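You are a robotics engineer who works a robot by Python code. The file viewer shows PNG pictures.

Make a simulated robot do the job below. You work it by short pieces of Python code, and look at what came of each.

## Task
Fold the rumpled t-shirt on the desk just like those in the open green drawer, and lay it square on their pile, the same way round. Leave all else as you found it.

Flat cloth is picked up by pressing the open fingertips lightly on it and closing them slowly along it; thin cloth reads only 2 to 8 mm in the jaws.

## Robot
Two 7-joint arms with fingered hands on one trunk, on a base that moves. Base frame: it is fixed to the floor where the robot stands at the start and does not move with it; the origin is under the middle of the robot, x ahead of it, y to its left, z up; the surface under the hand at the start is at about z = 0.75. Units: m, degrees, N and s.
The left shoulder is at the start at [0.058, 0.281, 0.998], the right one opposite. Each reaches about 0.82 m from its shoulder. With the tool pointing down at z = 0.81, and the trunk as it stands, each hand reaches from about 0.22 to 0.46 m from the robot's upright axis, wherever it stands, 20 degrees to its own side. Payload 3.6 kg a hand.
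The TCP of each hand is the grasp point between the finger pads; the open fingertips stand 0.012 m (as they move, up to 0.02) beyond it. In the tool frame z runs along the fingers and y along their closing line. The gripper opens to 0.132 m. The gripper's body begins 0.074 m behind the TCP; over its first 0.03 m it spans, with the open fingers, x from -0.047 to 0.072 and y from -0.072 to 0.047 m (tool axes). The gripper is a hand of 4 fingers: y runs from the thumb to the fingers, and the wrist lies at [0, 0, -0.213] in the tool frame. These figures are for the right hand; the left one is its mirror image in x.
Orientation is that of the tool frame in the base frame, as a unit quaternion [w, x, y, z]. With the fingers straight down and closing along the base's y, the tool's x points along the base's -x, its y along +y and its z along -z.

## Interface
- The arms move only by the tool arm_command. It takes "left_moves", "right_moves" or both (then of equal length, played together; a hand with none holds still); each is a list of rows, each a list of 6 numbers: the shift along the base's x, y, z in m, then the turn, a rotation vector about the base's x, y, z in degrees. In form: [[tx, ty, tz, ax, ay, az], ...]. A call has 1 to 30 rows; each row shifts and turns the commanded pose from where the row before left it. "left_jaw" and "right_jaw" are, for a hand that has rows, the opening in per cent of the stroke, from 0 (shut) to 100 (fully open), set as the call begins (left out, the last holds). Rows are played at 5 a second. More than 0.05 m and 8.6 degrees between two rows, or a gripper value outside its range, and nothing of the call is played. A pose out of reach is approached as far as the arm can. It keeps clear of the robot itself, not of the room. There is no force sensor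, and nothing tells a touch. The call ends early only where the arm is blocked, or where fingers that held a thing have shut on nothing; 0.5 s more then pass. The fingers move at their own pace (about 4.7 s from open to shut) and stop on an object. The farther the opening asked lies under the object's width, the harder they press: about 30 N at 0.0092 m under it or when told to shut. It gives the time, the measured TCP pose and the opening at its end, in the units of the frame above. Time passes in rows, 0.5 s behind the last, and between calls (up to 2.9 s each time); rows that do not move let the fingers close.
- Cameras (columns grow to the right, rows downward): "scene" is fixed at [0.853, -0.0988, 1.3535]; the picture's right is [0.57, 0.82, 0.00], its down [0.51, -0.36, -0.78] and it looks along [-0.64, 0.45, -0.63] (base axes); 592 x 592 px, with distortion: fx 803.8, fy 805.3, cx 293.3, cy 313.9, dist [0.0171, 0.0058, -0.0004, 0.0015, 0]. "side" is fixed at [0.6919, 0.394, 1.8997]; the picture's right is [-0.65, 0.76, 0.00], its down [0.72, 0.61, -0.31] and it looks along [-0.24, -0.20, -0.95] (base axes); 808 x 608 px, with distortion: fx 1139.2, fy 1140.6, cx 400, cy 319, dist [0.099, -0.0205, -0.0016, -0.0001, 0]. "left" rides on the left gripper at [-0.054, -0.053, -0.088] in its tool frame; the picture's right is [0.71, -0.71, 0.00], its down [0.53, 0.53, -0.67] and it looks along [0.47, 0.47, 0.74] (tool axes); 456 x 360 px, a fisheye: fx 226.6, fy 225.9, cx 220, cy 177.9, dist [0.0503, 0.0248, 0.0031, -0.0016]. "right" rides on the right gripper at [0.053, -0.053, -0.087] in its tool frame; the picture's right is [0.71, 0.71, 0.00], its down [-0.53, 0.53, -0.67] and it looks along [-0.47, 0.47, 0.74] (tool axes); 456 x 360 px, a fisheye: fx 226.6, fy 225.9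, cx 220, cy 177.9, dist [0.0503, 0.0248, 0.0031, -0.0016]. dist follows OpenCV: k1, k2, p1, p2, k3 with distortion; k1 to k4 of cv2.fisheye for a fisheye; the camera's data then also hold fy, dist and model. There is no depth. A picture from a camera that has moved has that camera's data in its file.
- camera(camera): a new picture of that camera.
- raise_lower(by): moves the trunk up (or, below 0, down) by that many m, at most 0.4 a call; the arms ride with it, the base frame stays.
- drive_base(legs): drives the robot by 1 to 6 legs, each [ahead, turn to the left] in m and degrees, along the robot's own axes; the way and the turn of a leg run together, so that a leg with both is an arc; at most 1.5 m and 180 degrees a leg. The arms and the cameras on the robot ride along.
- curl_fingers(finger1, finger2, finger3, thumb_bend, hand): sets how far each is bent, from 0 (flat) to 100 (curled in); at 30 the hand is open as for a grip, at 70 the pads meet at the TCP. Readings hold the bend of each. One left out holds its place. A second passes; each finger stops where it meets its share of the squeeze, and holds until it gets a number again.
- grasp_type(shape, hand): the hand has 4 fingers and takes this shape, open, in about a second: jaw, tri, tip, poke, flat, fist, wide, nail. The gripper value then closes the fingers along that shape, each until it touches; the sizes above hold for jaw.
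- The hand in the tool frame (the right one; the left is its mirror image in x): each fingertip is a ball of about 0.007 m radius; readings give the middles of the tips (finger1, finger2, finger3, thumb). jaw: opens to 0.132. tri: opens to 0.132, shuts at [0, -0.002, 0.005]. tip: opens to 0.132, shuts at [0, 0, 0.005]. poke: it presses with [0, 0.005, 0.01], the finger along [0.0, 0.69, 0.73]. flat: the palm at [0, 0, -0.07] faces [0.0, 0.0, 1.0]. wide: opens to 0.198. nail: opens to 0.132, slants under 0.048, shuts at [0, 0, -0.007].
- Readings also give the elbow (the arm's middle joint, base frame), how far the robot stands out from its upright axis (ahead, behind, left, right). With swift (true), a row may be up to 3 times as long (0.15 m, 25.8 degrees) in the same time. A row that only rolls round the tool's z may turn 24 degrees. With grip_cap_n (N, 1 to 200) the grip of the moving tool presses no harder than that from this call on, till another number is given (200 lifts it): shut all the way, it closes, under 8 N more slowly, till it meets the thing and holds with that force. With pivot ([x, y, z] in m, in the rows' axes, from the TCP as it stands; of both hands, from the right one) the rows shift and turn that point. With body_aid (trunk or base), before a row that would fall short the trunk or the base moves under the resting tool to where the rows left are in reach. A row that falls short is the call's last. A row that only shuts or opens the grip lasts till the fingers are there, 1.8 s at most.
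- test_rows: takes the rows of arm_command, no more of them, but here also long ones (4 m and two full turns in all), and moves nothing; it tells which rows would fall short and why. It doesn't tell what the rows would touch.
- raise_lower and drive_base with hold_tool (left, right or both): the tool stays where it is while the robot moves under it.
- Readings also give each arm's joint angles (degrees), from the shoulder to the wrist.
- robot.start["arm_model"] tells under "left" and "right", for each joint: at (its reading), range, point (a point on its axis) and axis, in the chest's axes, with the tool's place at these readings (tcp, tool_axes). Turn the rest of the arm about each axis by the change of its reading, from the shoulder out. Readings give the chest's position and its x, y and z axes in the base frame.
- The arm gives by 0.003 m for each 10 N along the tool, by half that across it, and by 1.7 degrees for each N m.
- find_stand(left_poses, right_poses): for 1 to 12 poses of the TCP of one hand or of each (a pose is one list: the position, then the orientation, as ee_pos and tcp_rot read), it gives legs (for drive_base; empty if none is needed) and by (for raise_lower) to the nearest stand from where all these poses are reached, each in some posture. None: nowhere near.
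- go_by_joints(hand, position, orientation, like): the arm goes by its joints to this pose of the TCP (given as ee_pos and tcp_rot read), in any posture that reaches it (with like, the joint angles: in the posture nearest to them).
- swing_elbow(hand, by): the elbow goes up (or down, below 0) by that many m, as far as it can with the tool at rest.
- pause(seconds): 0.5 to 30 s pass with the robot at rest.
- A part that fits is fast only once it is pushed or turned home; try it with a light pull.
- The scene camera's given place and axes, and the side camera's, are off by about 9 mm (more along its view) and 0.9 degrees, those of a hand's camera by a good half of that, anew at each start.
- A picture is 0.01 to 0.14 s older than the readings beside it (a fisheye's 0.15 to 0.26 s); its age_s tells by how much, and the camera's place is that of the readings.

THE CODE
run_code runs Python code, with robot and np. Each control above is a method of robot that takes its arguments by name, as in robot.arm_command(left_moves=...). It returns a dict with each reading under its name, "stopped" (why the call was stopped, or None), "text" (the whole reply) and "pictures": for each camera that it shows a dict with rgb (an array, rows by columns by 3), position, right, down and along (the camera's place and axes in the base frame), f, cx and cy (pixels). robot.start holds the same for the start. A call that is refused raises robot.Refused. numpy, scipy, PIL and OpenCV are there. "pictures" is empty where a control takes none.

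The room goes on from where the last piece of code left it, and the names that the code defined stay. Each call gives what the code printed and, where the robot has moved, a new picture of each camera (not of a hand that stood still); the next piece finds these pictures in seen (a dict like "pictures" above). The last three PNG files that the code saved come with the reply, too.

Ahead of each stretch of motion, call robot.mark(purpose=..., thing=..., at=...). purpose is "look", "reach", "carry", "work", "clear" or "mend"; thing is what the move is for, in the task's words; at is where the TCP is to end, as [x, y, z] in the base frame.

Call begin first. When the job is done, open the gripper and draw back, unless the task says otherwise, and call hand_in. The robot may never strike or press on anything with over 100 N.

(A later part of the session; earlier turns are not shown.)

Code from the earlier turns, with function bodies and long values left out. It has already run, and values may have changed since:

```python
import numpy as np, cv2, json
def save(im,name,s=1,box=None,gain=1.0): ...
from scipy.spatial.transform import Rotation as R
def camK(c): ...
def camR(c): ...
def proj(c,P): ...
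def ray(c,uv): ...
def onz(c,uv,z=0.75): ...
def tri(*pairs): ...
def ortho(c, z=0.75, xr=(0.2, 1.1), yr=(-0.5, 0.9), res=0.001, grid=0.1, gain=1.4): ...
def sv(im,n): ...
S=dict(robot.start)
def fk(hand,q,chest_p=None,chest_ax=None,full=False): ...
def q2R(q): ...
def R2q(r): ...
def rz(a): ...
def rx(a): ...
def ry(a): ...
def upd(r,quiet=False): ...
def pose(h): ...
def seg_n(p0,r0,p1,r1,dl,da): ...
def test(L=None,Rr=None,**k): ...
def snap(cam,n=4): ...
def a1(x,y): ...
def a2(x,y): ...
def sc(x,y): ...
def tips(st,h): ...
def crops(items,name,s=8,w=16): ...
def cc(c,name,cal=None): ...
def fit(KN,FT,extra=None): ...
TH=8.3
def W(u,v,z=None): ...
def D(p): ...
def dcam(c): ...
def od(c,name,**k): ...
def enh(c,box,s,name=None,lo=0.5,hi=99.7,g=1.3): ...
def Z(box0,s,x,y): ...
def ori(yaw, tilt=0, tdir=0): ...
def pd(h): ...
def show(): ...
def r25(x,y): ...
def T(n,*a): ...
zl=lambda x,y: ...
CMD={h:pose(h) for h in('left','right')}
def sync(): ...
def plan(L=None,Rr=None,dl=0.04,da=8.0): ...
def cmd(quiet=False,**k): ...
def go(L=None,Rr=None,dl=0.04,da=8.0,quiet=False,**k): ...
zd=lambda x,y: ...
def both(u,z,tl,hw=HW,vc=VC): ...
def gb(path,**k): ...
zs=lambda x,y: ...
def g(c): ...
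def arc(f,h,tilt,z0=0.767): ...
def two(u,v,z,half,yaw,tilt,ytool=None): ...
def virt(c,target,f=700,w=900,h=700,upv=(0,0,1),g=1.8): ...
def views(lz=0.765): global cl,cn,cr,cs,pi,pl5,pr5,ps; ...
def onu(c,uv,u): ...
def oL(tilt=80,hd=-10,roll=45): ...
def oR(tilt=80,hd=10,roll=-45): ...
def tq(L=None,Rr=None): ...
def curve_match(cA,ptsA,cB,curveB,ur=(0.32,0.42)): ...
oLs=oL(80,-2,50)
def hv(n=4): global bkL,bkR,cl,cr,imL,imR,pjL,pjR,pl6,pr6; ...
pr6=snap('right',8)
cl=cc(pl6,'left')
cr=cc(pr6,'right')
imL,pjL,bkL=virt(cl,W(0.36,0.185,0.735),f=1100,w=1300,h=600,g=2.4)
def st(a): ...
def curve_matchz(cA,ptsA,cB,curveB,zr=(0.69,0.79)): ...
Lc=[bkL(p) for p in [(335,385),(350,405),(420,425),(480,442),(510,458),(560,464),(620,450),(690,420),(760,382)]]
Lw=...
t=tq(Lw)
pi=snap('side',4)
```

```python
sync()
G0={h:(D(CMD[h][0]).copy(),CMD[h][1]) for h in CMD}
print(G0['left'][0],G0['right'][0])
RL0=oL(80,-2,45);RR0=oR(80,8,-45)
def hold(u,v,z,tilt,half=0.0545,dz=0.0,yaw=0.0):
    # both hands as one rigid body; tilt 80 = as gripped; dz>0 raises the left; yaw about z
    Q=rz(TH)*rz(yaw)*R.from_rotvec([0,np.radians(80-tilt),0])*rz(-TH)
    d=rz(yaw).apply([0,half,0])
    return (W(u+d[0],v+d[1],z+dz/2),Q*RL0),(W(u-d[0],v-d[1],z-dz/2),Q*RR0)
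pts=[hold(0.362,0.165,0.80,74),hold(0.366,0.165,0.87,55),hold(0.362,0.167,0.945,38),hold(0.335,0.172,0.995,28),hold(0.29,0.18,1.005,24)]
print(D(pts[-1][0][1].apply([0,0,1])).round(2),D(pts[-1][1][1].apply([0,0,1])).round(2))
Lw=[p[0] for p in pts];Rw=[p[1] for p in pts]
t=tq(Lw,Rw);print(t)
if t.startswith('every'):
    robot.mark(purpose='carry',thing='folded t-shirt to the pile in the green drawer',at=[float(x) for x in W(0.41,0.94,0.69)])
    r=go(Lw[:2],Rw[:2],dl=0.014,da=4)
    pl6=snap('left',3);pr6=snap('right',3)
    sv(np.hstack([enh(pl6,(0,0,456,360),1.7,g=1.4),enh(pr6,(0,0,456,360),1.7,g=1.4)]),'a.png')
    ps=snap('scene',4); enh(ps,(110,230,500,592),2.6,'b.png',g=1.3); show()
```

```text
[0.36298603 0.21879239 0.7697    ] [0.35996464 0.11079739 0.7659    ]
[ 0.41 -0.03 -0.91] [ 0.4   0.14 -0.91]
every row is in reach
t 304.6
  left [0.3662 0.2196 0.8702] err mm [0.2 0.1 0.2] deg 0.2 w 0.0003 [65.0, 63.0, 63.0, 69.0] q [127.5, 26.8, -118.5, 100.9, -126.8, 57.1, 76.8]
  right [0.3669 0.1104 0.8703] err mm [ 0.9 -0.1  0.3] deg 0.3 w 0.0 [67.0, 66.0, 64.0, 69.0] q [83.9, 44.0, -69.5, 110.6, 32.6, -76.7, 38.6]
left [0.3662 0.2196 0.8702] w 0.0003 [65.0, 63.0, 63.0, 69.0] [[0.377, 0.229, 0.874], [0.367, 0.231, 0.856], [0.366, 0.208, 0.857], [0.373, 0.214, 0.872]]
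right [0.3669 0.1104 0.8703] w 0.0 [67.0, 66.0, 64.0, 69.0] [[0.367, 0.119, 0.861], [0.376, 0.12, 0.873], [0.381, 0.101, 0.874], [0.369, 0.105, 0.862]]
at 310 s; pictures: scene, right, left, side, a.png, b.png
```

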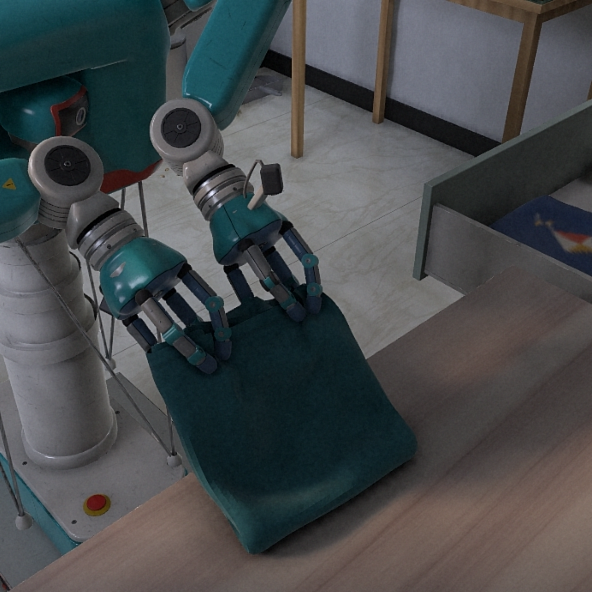

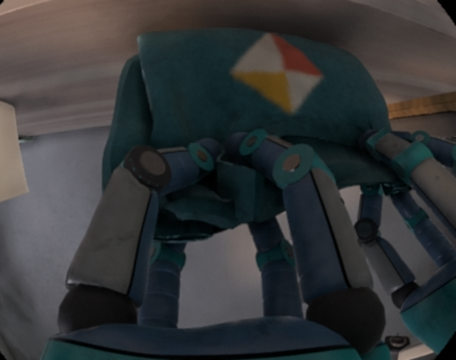

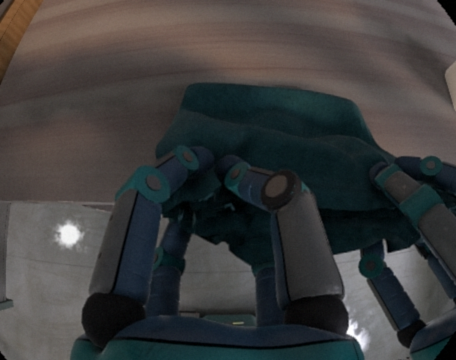

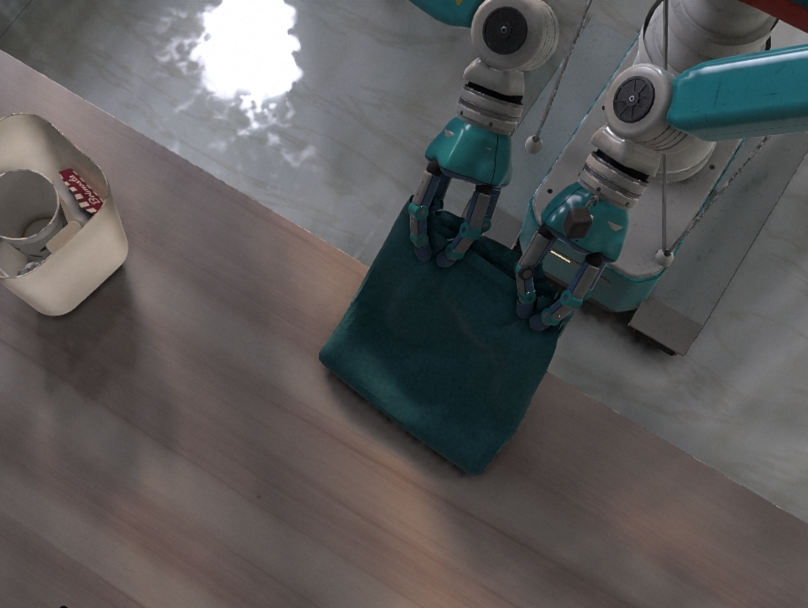

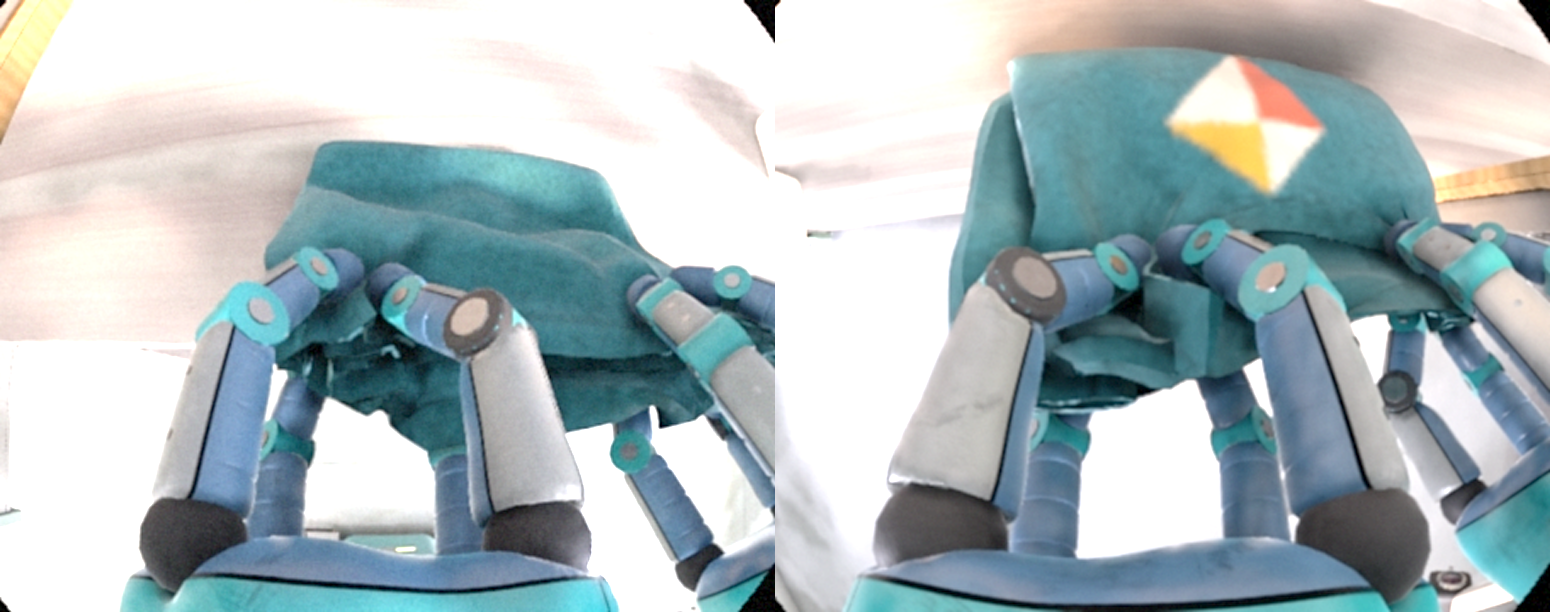

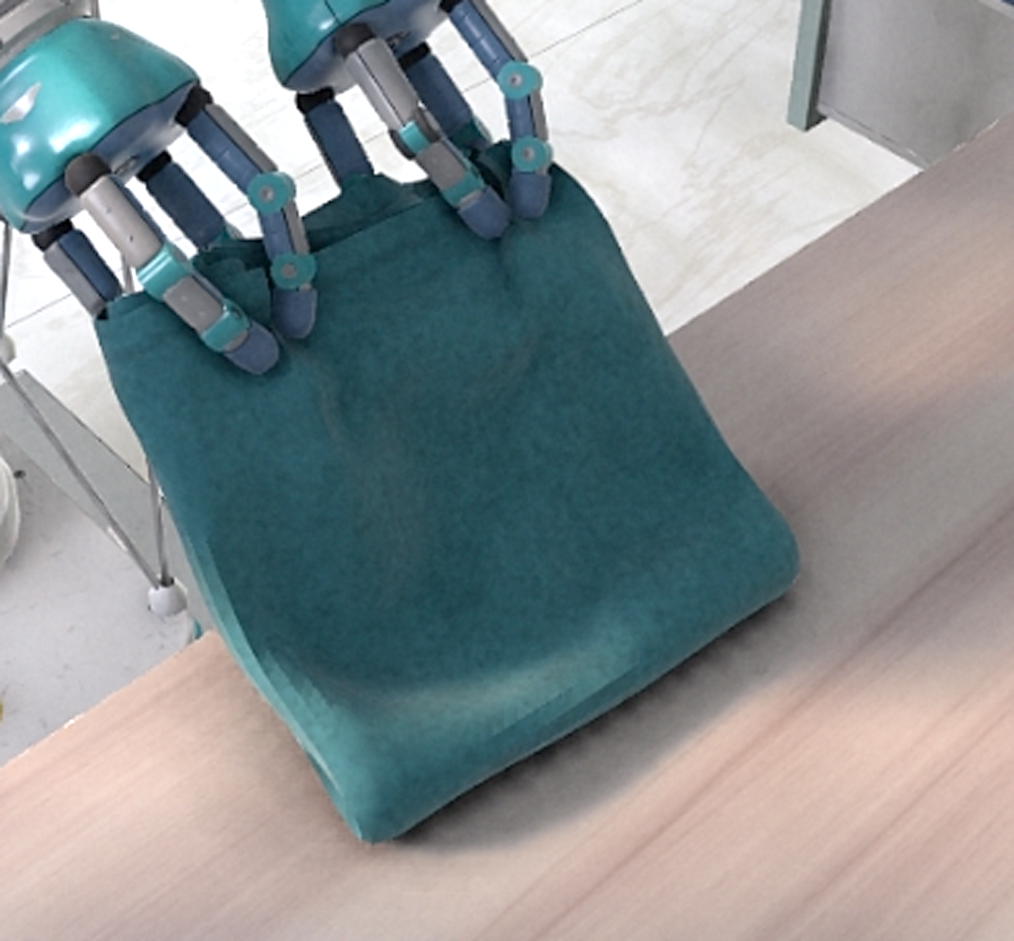

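```python
r=go(Lw[2:],Rw[2:],dl=0.016,da=4)
pl6=snap('left',4);pr6=snap('right',4)
sv(np.hstack([enh(pl6,(0,0,456,360),1.7,g=1.4),enh(pr6,(0,0,456,360),1.7,g=1.4)]),'a.png')
ps=snap('scene',5); enh(ps,(60,100,420,500),2.6,'b.png',g=1.3); show()
pi=snap('side',5); enh(pi,(380,100,660,380),3.5,'c.png',g=1.3)
```

```text
t 316.3
  left [0.29   0.2354 1.0051] err mm [0.  0.9 0.1] deg 0.1 w 0.0 [65.0, 63.0, 63.0, 69.0] q [137.0, 40.8, -102.1, 91.3, -69.1, 69.0, 28.1]
  right [0.2912 0.1255 1.0053] err mm [ 1.2 -0.   0.3] deg 0.2 w 0.0 [67.0, 66.0, 64.0, 69.0] q [102.6, 42.4, -54.8, 96.6, 83.3, -96.5, 26.8]
left [0.29   0.2354 1.0051] w 0.0 [65.0, 63.0, 63.0, 69.0] [[0.301, 0.245, 1.002], [0.283, 0.247, 0.993], [0.283, 0.223, 0.995], [0.297, 0.23, 1.003]]
right [0.2912 0.1255 1.0053] w 0.0 [67.0, 66.0, 64.0, 69.0] [[0.286, 0.134, 0.997], [0.301, 0.134, 1.004], [0.303, 0.117, 1.001], [0.288, 0.12, 0.997]]
at 318 s; pictures: scene, right, left, side, a.png, b.png, c.png
```

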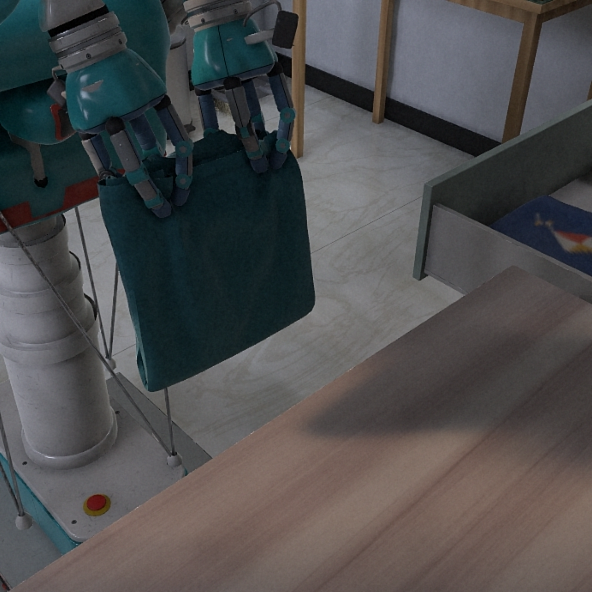

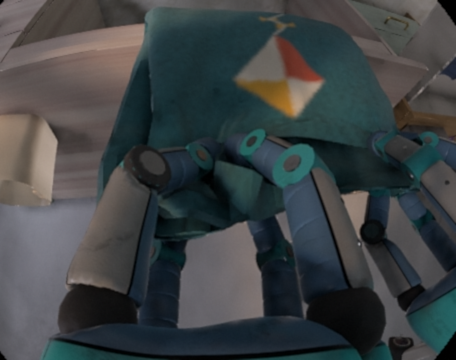

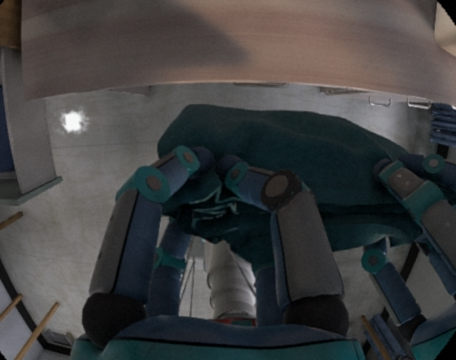

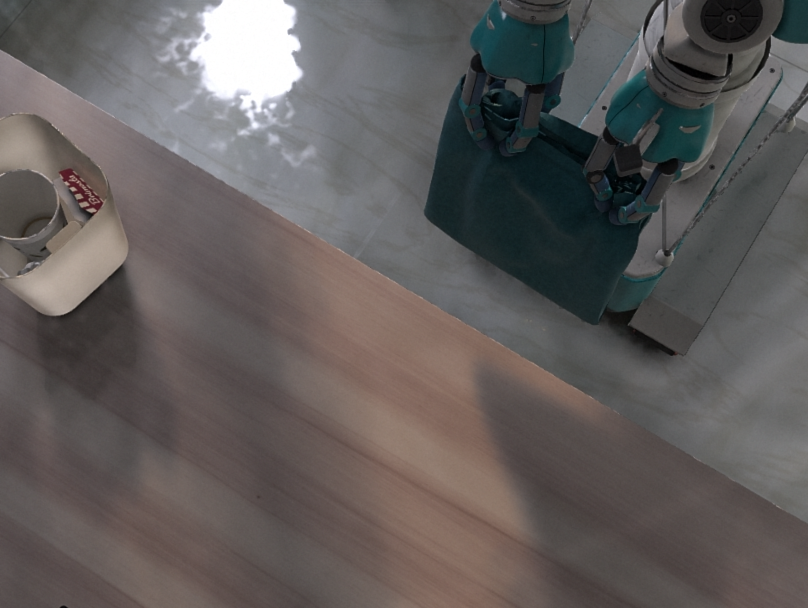

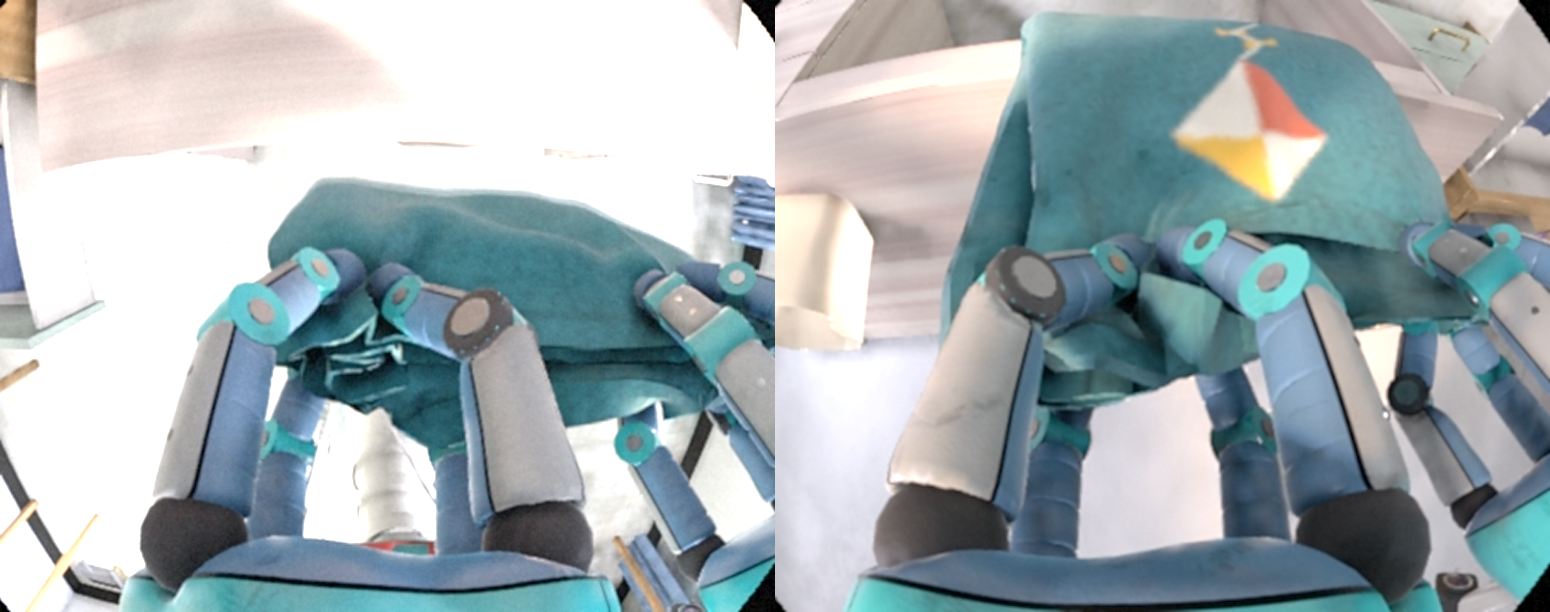

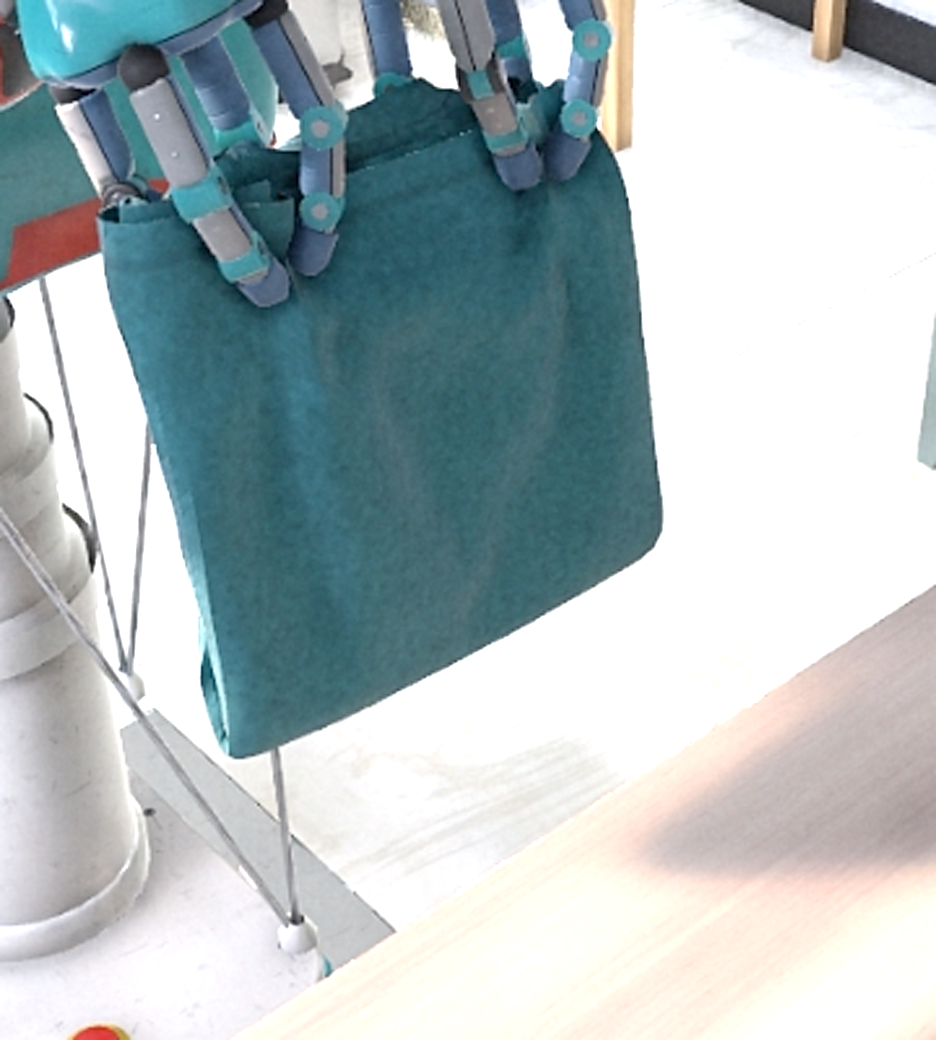

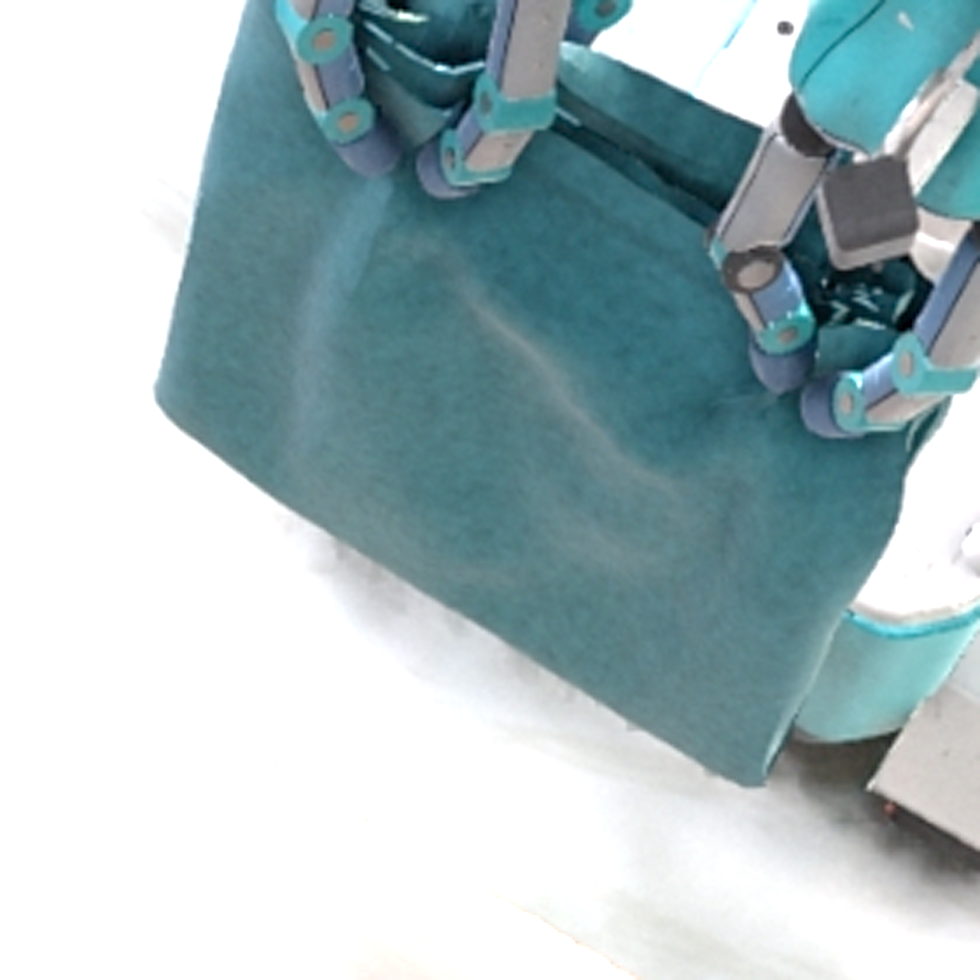

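```python
cs=cc(pi,'side');cn=cc(ps,'scene');cr=cc(pr6,'right');cl=cc(pl6,'left')
BR=T('bottom R',(cn,(148.5,390.5)),(cs,(425.8,215.8)))
BL=T('bottom L',(cn,(313.5,309)),(cs,(598,324)))
T('bottom R (right cam)',(cn,(148.5,390.5)),(cr,(147,11)))
tR=T('tip R f3',(cn,np.array([265,285])/2.6+[60,100]),(cs,np.array([368,148])/3.5+[380,100]))
tL=T('tip L f1',(cn,np.array([565,158])/2.6+[60,100]),(cs,np.array([828,410])/3.5+[380,100]))
print(D(tips(S,'right'))[2].round(3),D(tips(S,'left'))[0].round(3))
for n,p in [('leg1',(297,156)),('leg2',(378,122)),('skirt',(470,157)),('skirt2',(310,82)),('bin',(180,135)),('dustpan',(240,113))]:
    print(n,D(onz(cn,[p],0.0)).round(2))
print(S['robot x, y, heading'],D(np.array(S['robot x, y, heading'][:2]+[0])),S['stands out'],D(np.array(S['left_elbow'])),D(np.array(S['right_elbow'])))
sv(np.hstack([od(pl6,'left',z=0.0,xr=(-1.3,0.7),yr=(-0.8,1.8),res=0.004,grid=0.5,gain=1.8),od(ps,'scene',z=0.0,xr=(-1.3,0.7),yr=(-0.8,1.8),res=0.004,grid=0.5,gain=1.5)]),'a.png')
```

```text
bottom R [0.322 0.071 0.822] [0.0014 0.0014]
bottom L [0.332 0.278 0.822] [0.0026 0.0026]
bottom R (right cam) [0.306 0.075 0.808] [0.0032 0.0032]
tip R f3 [0.306 0.115 0.999] [0.0002 0.0002]
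tip L f1 [0.309 0.247 1.003] [0.0012 0.0012]
[0.303 0.117 1.001] [0.301 0.245 1.002]
leg1 [[-1.1   1.62  0.  ]]
leg2 [[-1.1   2.06  0.  ]]
skirt [[-0.67  2.09  0.  ]]
skirt2 [[-1.56  2.13  0.  ]]
bin [[-1.52  1.41  0.  ]]
dustpan [[-1.52  1.7   0.  ]]
[-0.2508, 0.1618, 7.4] [-0.22481623  0.19630981  0.        ] [0.57, 0.25, 0.37, 0.43] [0.07291432 0.49980948 1.2368    ] [ 0.12976498 -0.16344433  1.0949    ]
at 318 s; pictures: a.png
```

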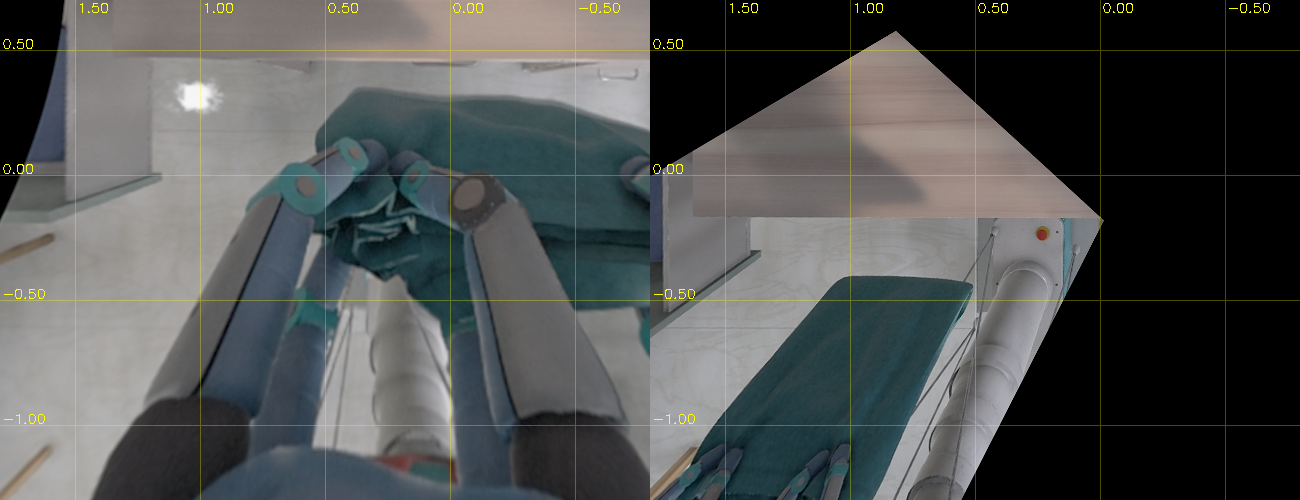

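```python
x,y,hd=S['robot x, y, heading'];b=D(np.array([x,y,0]));h0=hd-TH
tg=np.array([-0.19,0.878]);d=tg-b[:2];ang=np.degrees(np.arctan2(d[1],d[0]))
legs=[[0,float(ang-h0)],[float(np.linalg.norm(d)),0],[0,float(0.3-ang)]];print(legs)
r=upd(robot.drive_base(legs=legs));sync();show()
x,y,hd=S['robot x, y, heading'];print(D(np.array([x,y,0])).round(3),hd-TH)
pl6=snap('left',4);pr6=snap('right',4);ps=snap('scene',4)
sv(np.hstack([enh(pl6,(0,0,456,360),1.7,g=1.4),enh(pr6,(0,0,456,360),1.7,g=1.4)]),'a.png')
sv(np.hstack([od(pl6,'left',z=0.656,xr=(0.1,0.6),yr=(0.65,1.15),res=0.0008,grid=0.05,gain=1.9),od(pr6,'right',z=0.656,xr=(0.1,0.6),yr=(0.65,1.15),res=0.0008,grid=0.05,gain=1.9)]),'b.png')
```

```text
[[0, 87.97625026898949], [0.6825787047801993, 0], [0, -86.77625026898949]]
t 329.4 stopped: None
  left [0.1815, 0.9965, 1.005] [0.192, -0.438, 0.874, -0.078] w 0.0003 q [137.8, 40.2, -103.1, 90.8, -68.2, 68.5, 27.8]
  right [0.199, 0.8881, 1.0052] [0.155, 0.277, 0.936, 0.151] w 0.0 q [102.6, 42.6, -54.6, 96.5, 83.6, -96.8, 26.6]
left [0.3234 0.9599 1.005 ] w 0.0003 [66.0, 64.0, 64.0, 69.0] [[0.335, 0.97, 1.002], [0.317, 0.97, 0.993], [0.317, 0.949, 0.994], [0.331, 0.954, 1.001]]
right [0.3251 0.8501 1.0052] w 0.0 [67.0, 66.0, 65.0, 69.0] [[0.321, 0.858, 0.998], [0.335, 0.859, 1.004], [0.337, 0.841, 1.001], [0.322, 0.845, 0.997]]
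[-0.189  0.92   0.   ] -0.20000000000000107
at 331 s; pictures: scene, right, left, side, a.png, b.png
```

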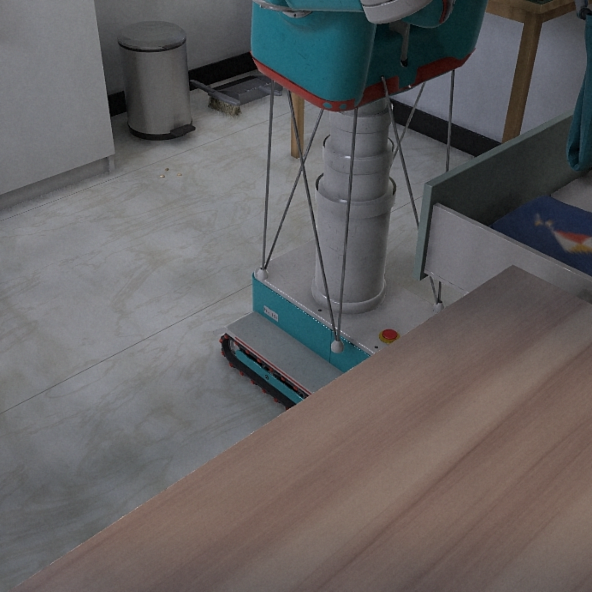

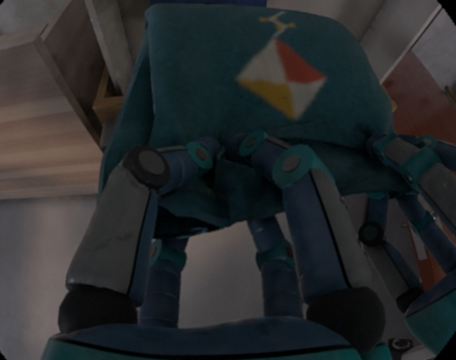

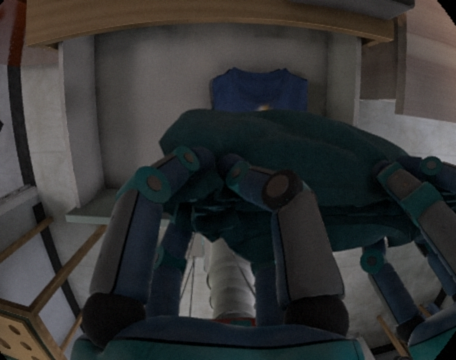

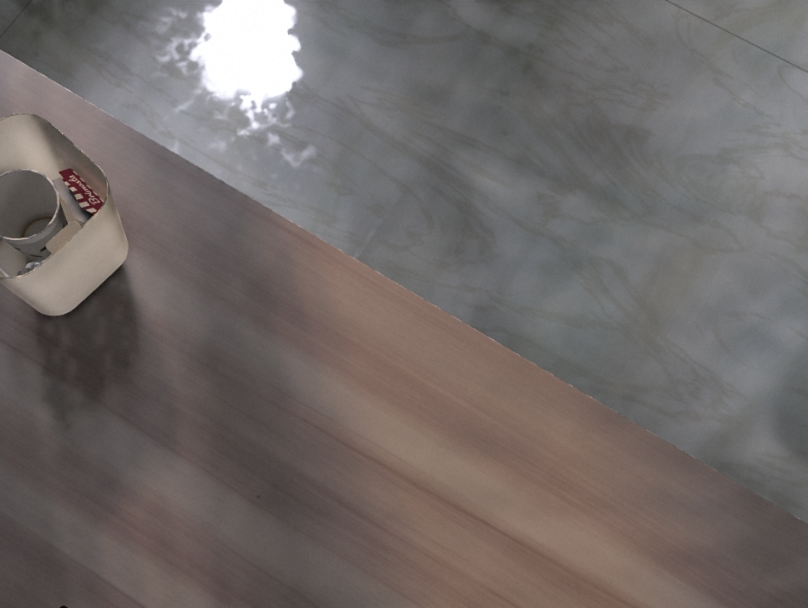

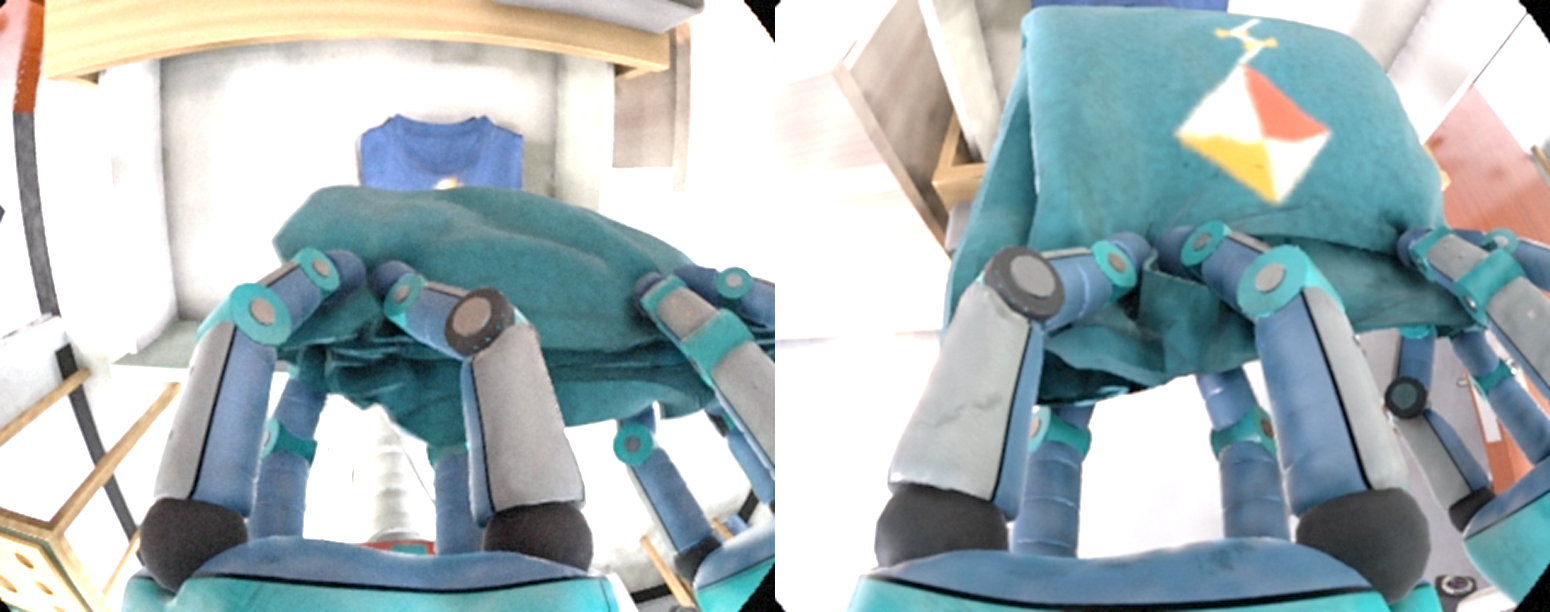

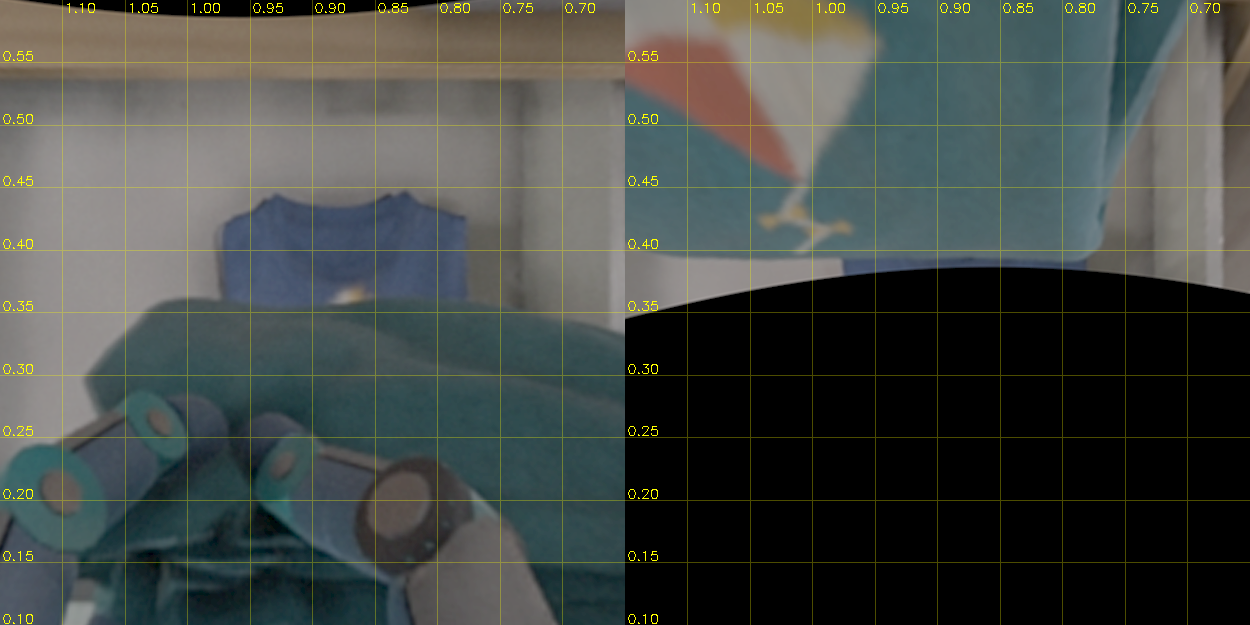

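```python
PILE0=dict(left=pl6,right=pr6,scene=ps)
pts=[hold(0.25,0.888,0.945,18),hold(0.203,0.88,0.872,12)]
lay=[hold(0.205,0.88,0.85,12),hold(0.235,0.8805,0.835,12),hold(0.27,0.881,0.812,12),hold(0.305,0.882,0.783,12),hold(0.345,0.883,0.742,12),hold(0.372,0.884,0.708,12),hold(0.383,0.884,0.692,12)]
al=pts+lay+[hold(0.42,0.884,0.71,20)]
t=tq([p[0] for p in al],[p[1] for p in al]);print(t)
def dv(z=0.66,n=4):
    global pl6,pr6,ps,cl,cr,cn
    pl6=snap('left',n);pr6=snap('right',n);ps=snap('scene',6);cl=cc(pl6,'left');cr=cc(pr6,'right');cn=cc(ps,'scene')
    sv(np.hstack([enh(pl6,(0,0,456,360),1.7,g=1.4),enh(pr6,(0,0,456,360),1.7,g=1.4)]),'a.png')
    sv(np.hstack([od(pl6,'left',z=z,xr=(0.12,0.52),yr=(0.68,1.08),res=0.0006,grid=0.05,gain=1.9),od(pr6,'right',z=z,xr=(0.12,0.52),yr=(0.68,1.08),res=0.0006,grid=0.05,gain=1.9)]),'b.png')
    save(ps,'c.png',5,box=(400,90,592,300),gain=1.7)
if t.startswith('every'):
    r=go([p[0] for p in pts],[p[1] for p in pts],dl=0.015,da=4)
    dv(0.656); show()
```

```text
every row is in reach
t 333.9
  left [0.2024 0.9343 0.872 ] err mm [-0.6 -0.2  0. ] deg 0.4 w 0.0 [66.0, 64.0, 64.0, 69.0] q [133.9, 34.6, -104.8, 112.2, -70.9, 57.2, 50.1]
  right [0.2019 0.8261 0.8722] err mm [-1.1  0.6  0.2] deg 0.1 w 0.0 [67.0, 66.0, 65.0, 69.0] q [86.9, 47.5, -56.4, 125.1, 85.7, -94.2, 47.3]
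left [0.2024 0.9343 0.872 ] w 0.0 [66.0, 64.0, 64.0, 69.0] [[0.213, 0.944, 0.867], [0.194, 0.945, 0.862], [0.194, 0.924, 0.863], [0.209, 0.928, 0.867]]
right [0.2019 0.8261 0.8722] w 0.0 [67.0, 66.0, 65.0, 69.0] [[0.196, 0.834, 0.866], [0.211, 0.834, 0.869], [0.213, 0.817, 0.865], [0.197, 0.821, 0.865]]
at 335 s; pictures: scene, right, left, side, a.png, b.png, c.png
```

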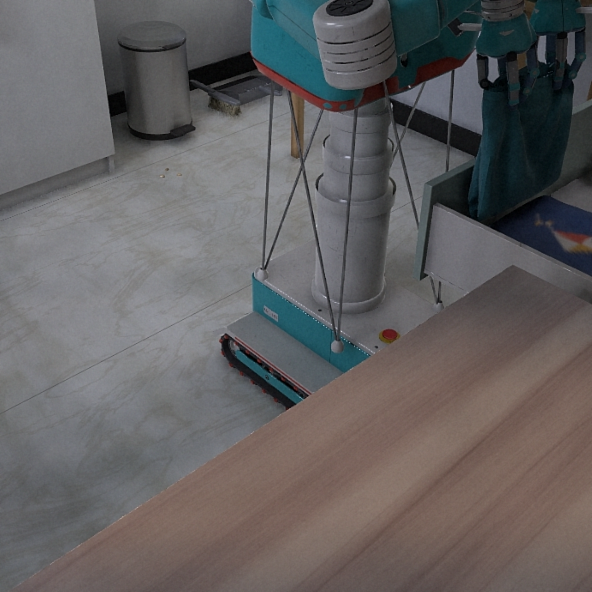

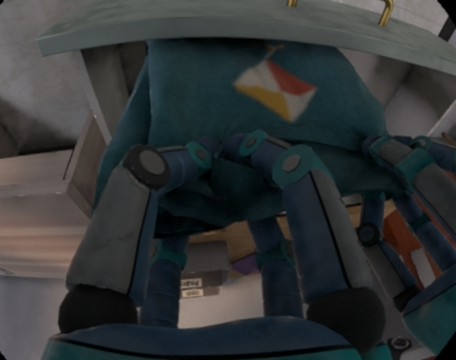

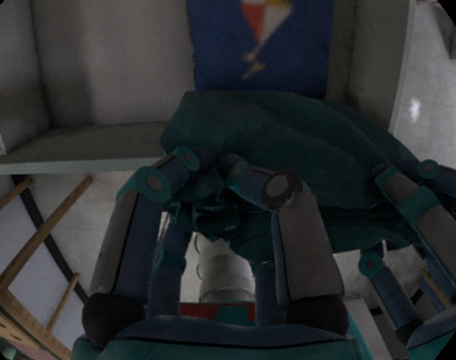

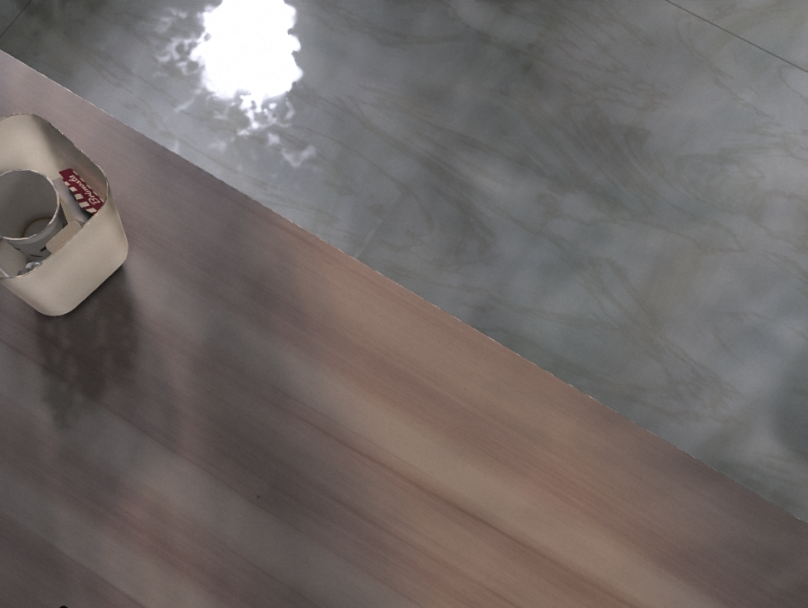

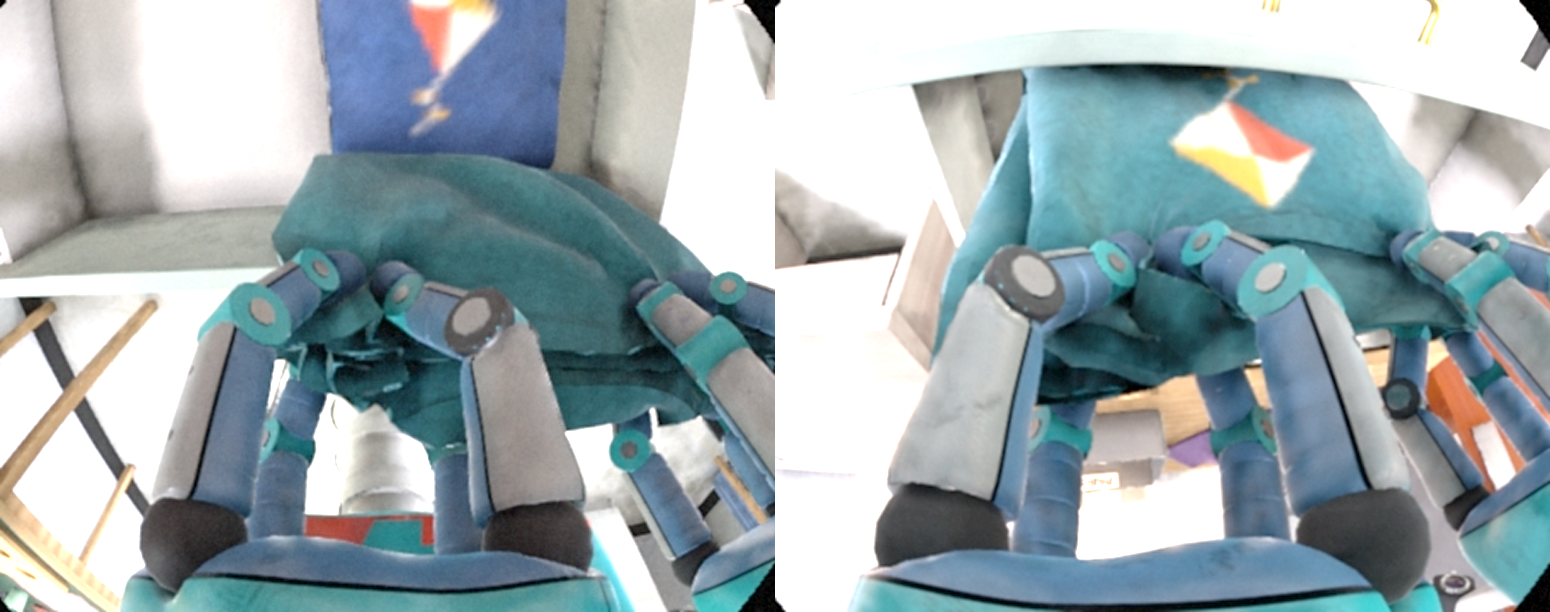

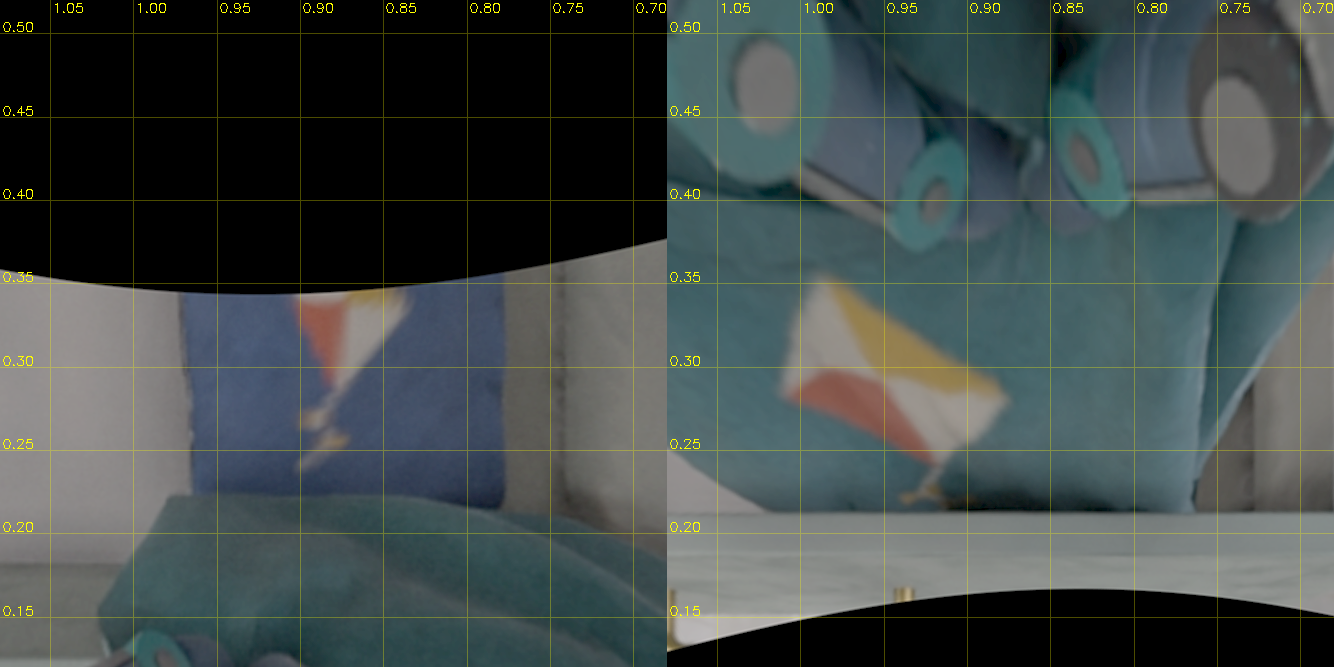

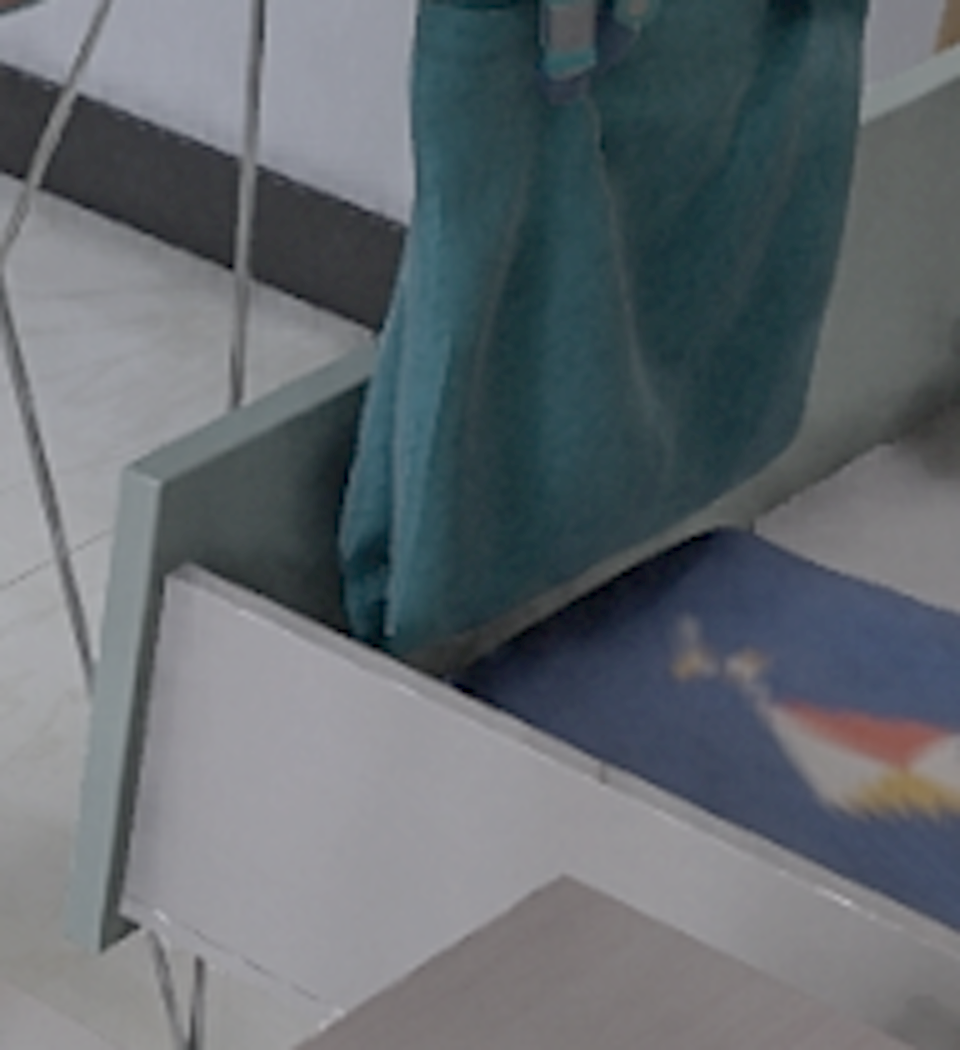

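```python
T('tail end',(cn,(537.3,213.4)),(cl,(241.2,79)))
T('kite bottom',(cn,(554.2,230.6)),(cl,(259.2,42.4)))
T('pile near-left corner',(cn,(547,195.5)),(cl,(195,96)))
T('packet bottom L',(cn,(558.8,179)),(cl,(315/1.7,155/1.7)))
T('R tip',(cn,(513,106)),(cl,(648/1.7,298/1.7)));print(D(tips(S,'right'))[1].round(3))
for z in (0.675,0.685,0.695): print(z,D(onz(cn,[(477,221),(558.8,179),(520,202)],z)).round(3).tolist())
print('pile near edge in scene',D(onz(cn,[(493,225),(520,208),(544,195.5)],0.656)).round(3).tolist())
print('pile near right corner, left cam',D(onz(cl,[(552/1.7,166/1.7)],0.652)).round(3))
print('panel',D(onz(cl,[(100/1.7,273/1.7),(100/1.7,293/1.7)],0.756)).round(3).tolist(), D(onz(cr,[(230,38),(230,17)],0.756)).round(3).tolist())
save(pl6,'a.png',4,box=(160,20,420,170),gain=2.0)
```

```text
tail end [0.242 0.904 0.653] [0.0048 0.0048]
kite bottom [0.292 0.88  0.651] [0.004 0.004]
pile near-left corner [0.219 0.967 0.653] [0.0049 0.0049]
packet bottom L [0.23  0.976 0.687] [0.0041 0.0041]
R tip [0.202 0.828 0.857] [0.0045 0.0045]
[0.211 0.834 0.869]
0.675 [[0.213, 0.775, 0.675], [0.224, 0.998, 0.675], [0.224, 0.879, 0.675]]
0.685 [[0.222, 0.761, 0.685], [0.232, 0.981, 0.685], [0.233, 0.863, 0.685]]
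0.695 [[0.231, 0.746, 0.695], [0.241, 0.963, 0.695], [0.242, 0.847, 0.695]]
pile near edge in scene [[0.221, 0.812, 0.656], [0.219, 0.893, 0.656], [0.223, 0.96, 0.656]]
pile near right corner, left cam [[0.216 0.776 0.652]]
panel [[0.169, 1.125, 0.756], [0.153, 1.132, 0.756]] [[0.18, 0.848, 0.756], [0.163, 0.847, 0.756]]
at 335 s; pictures: a.png
```

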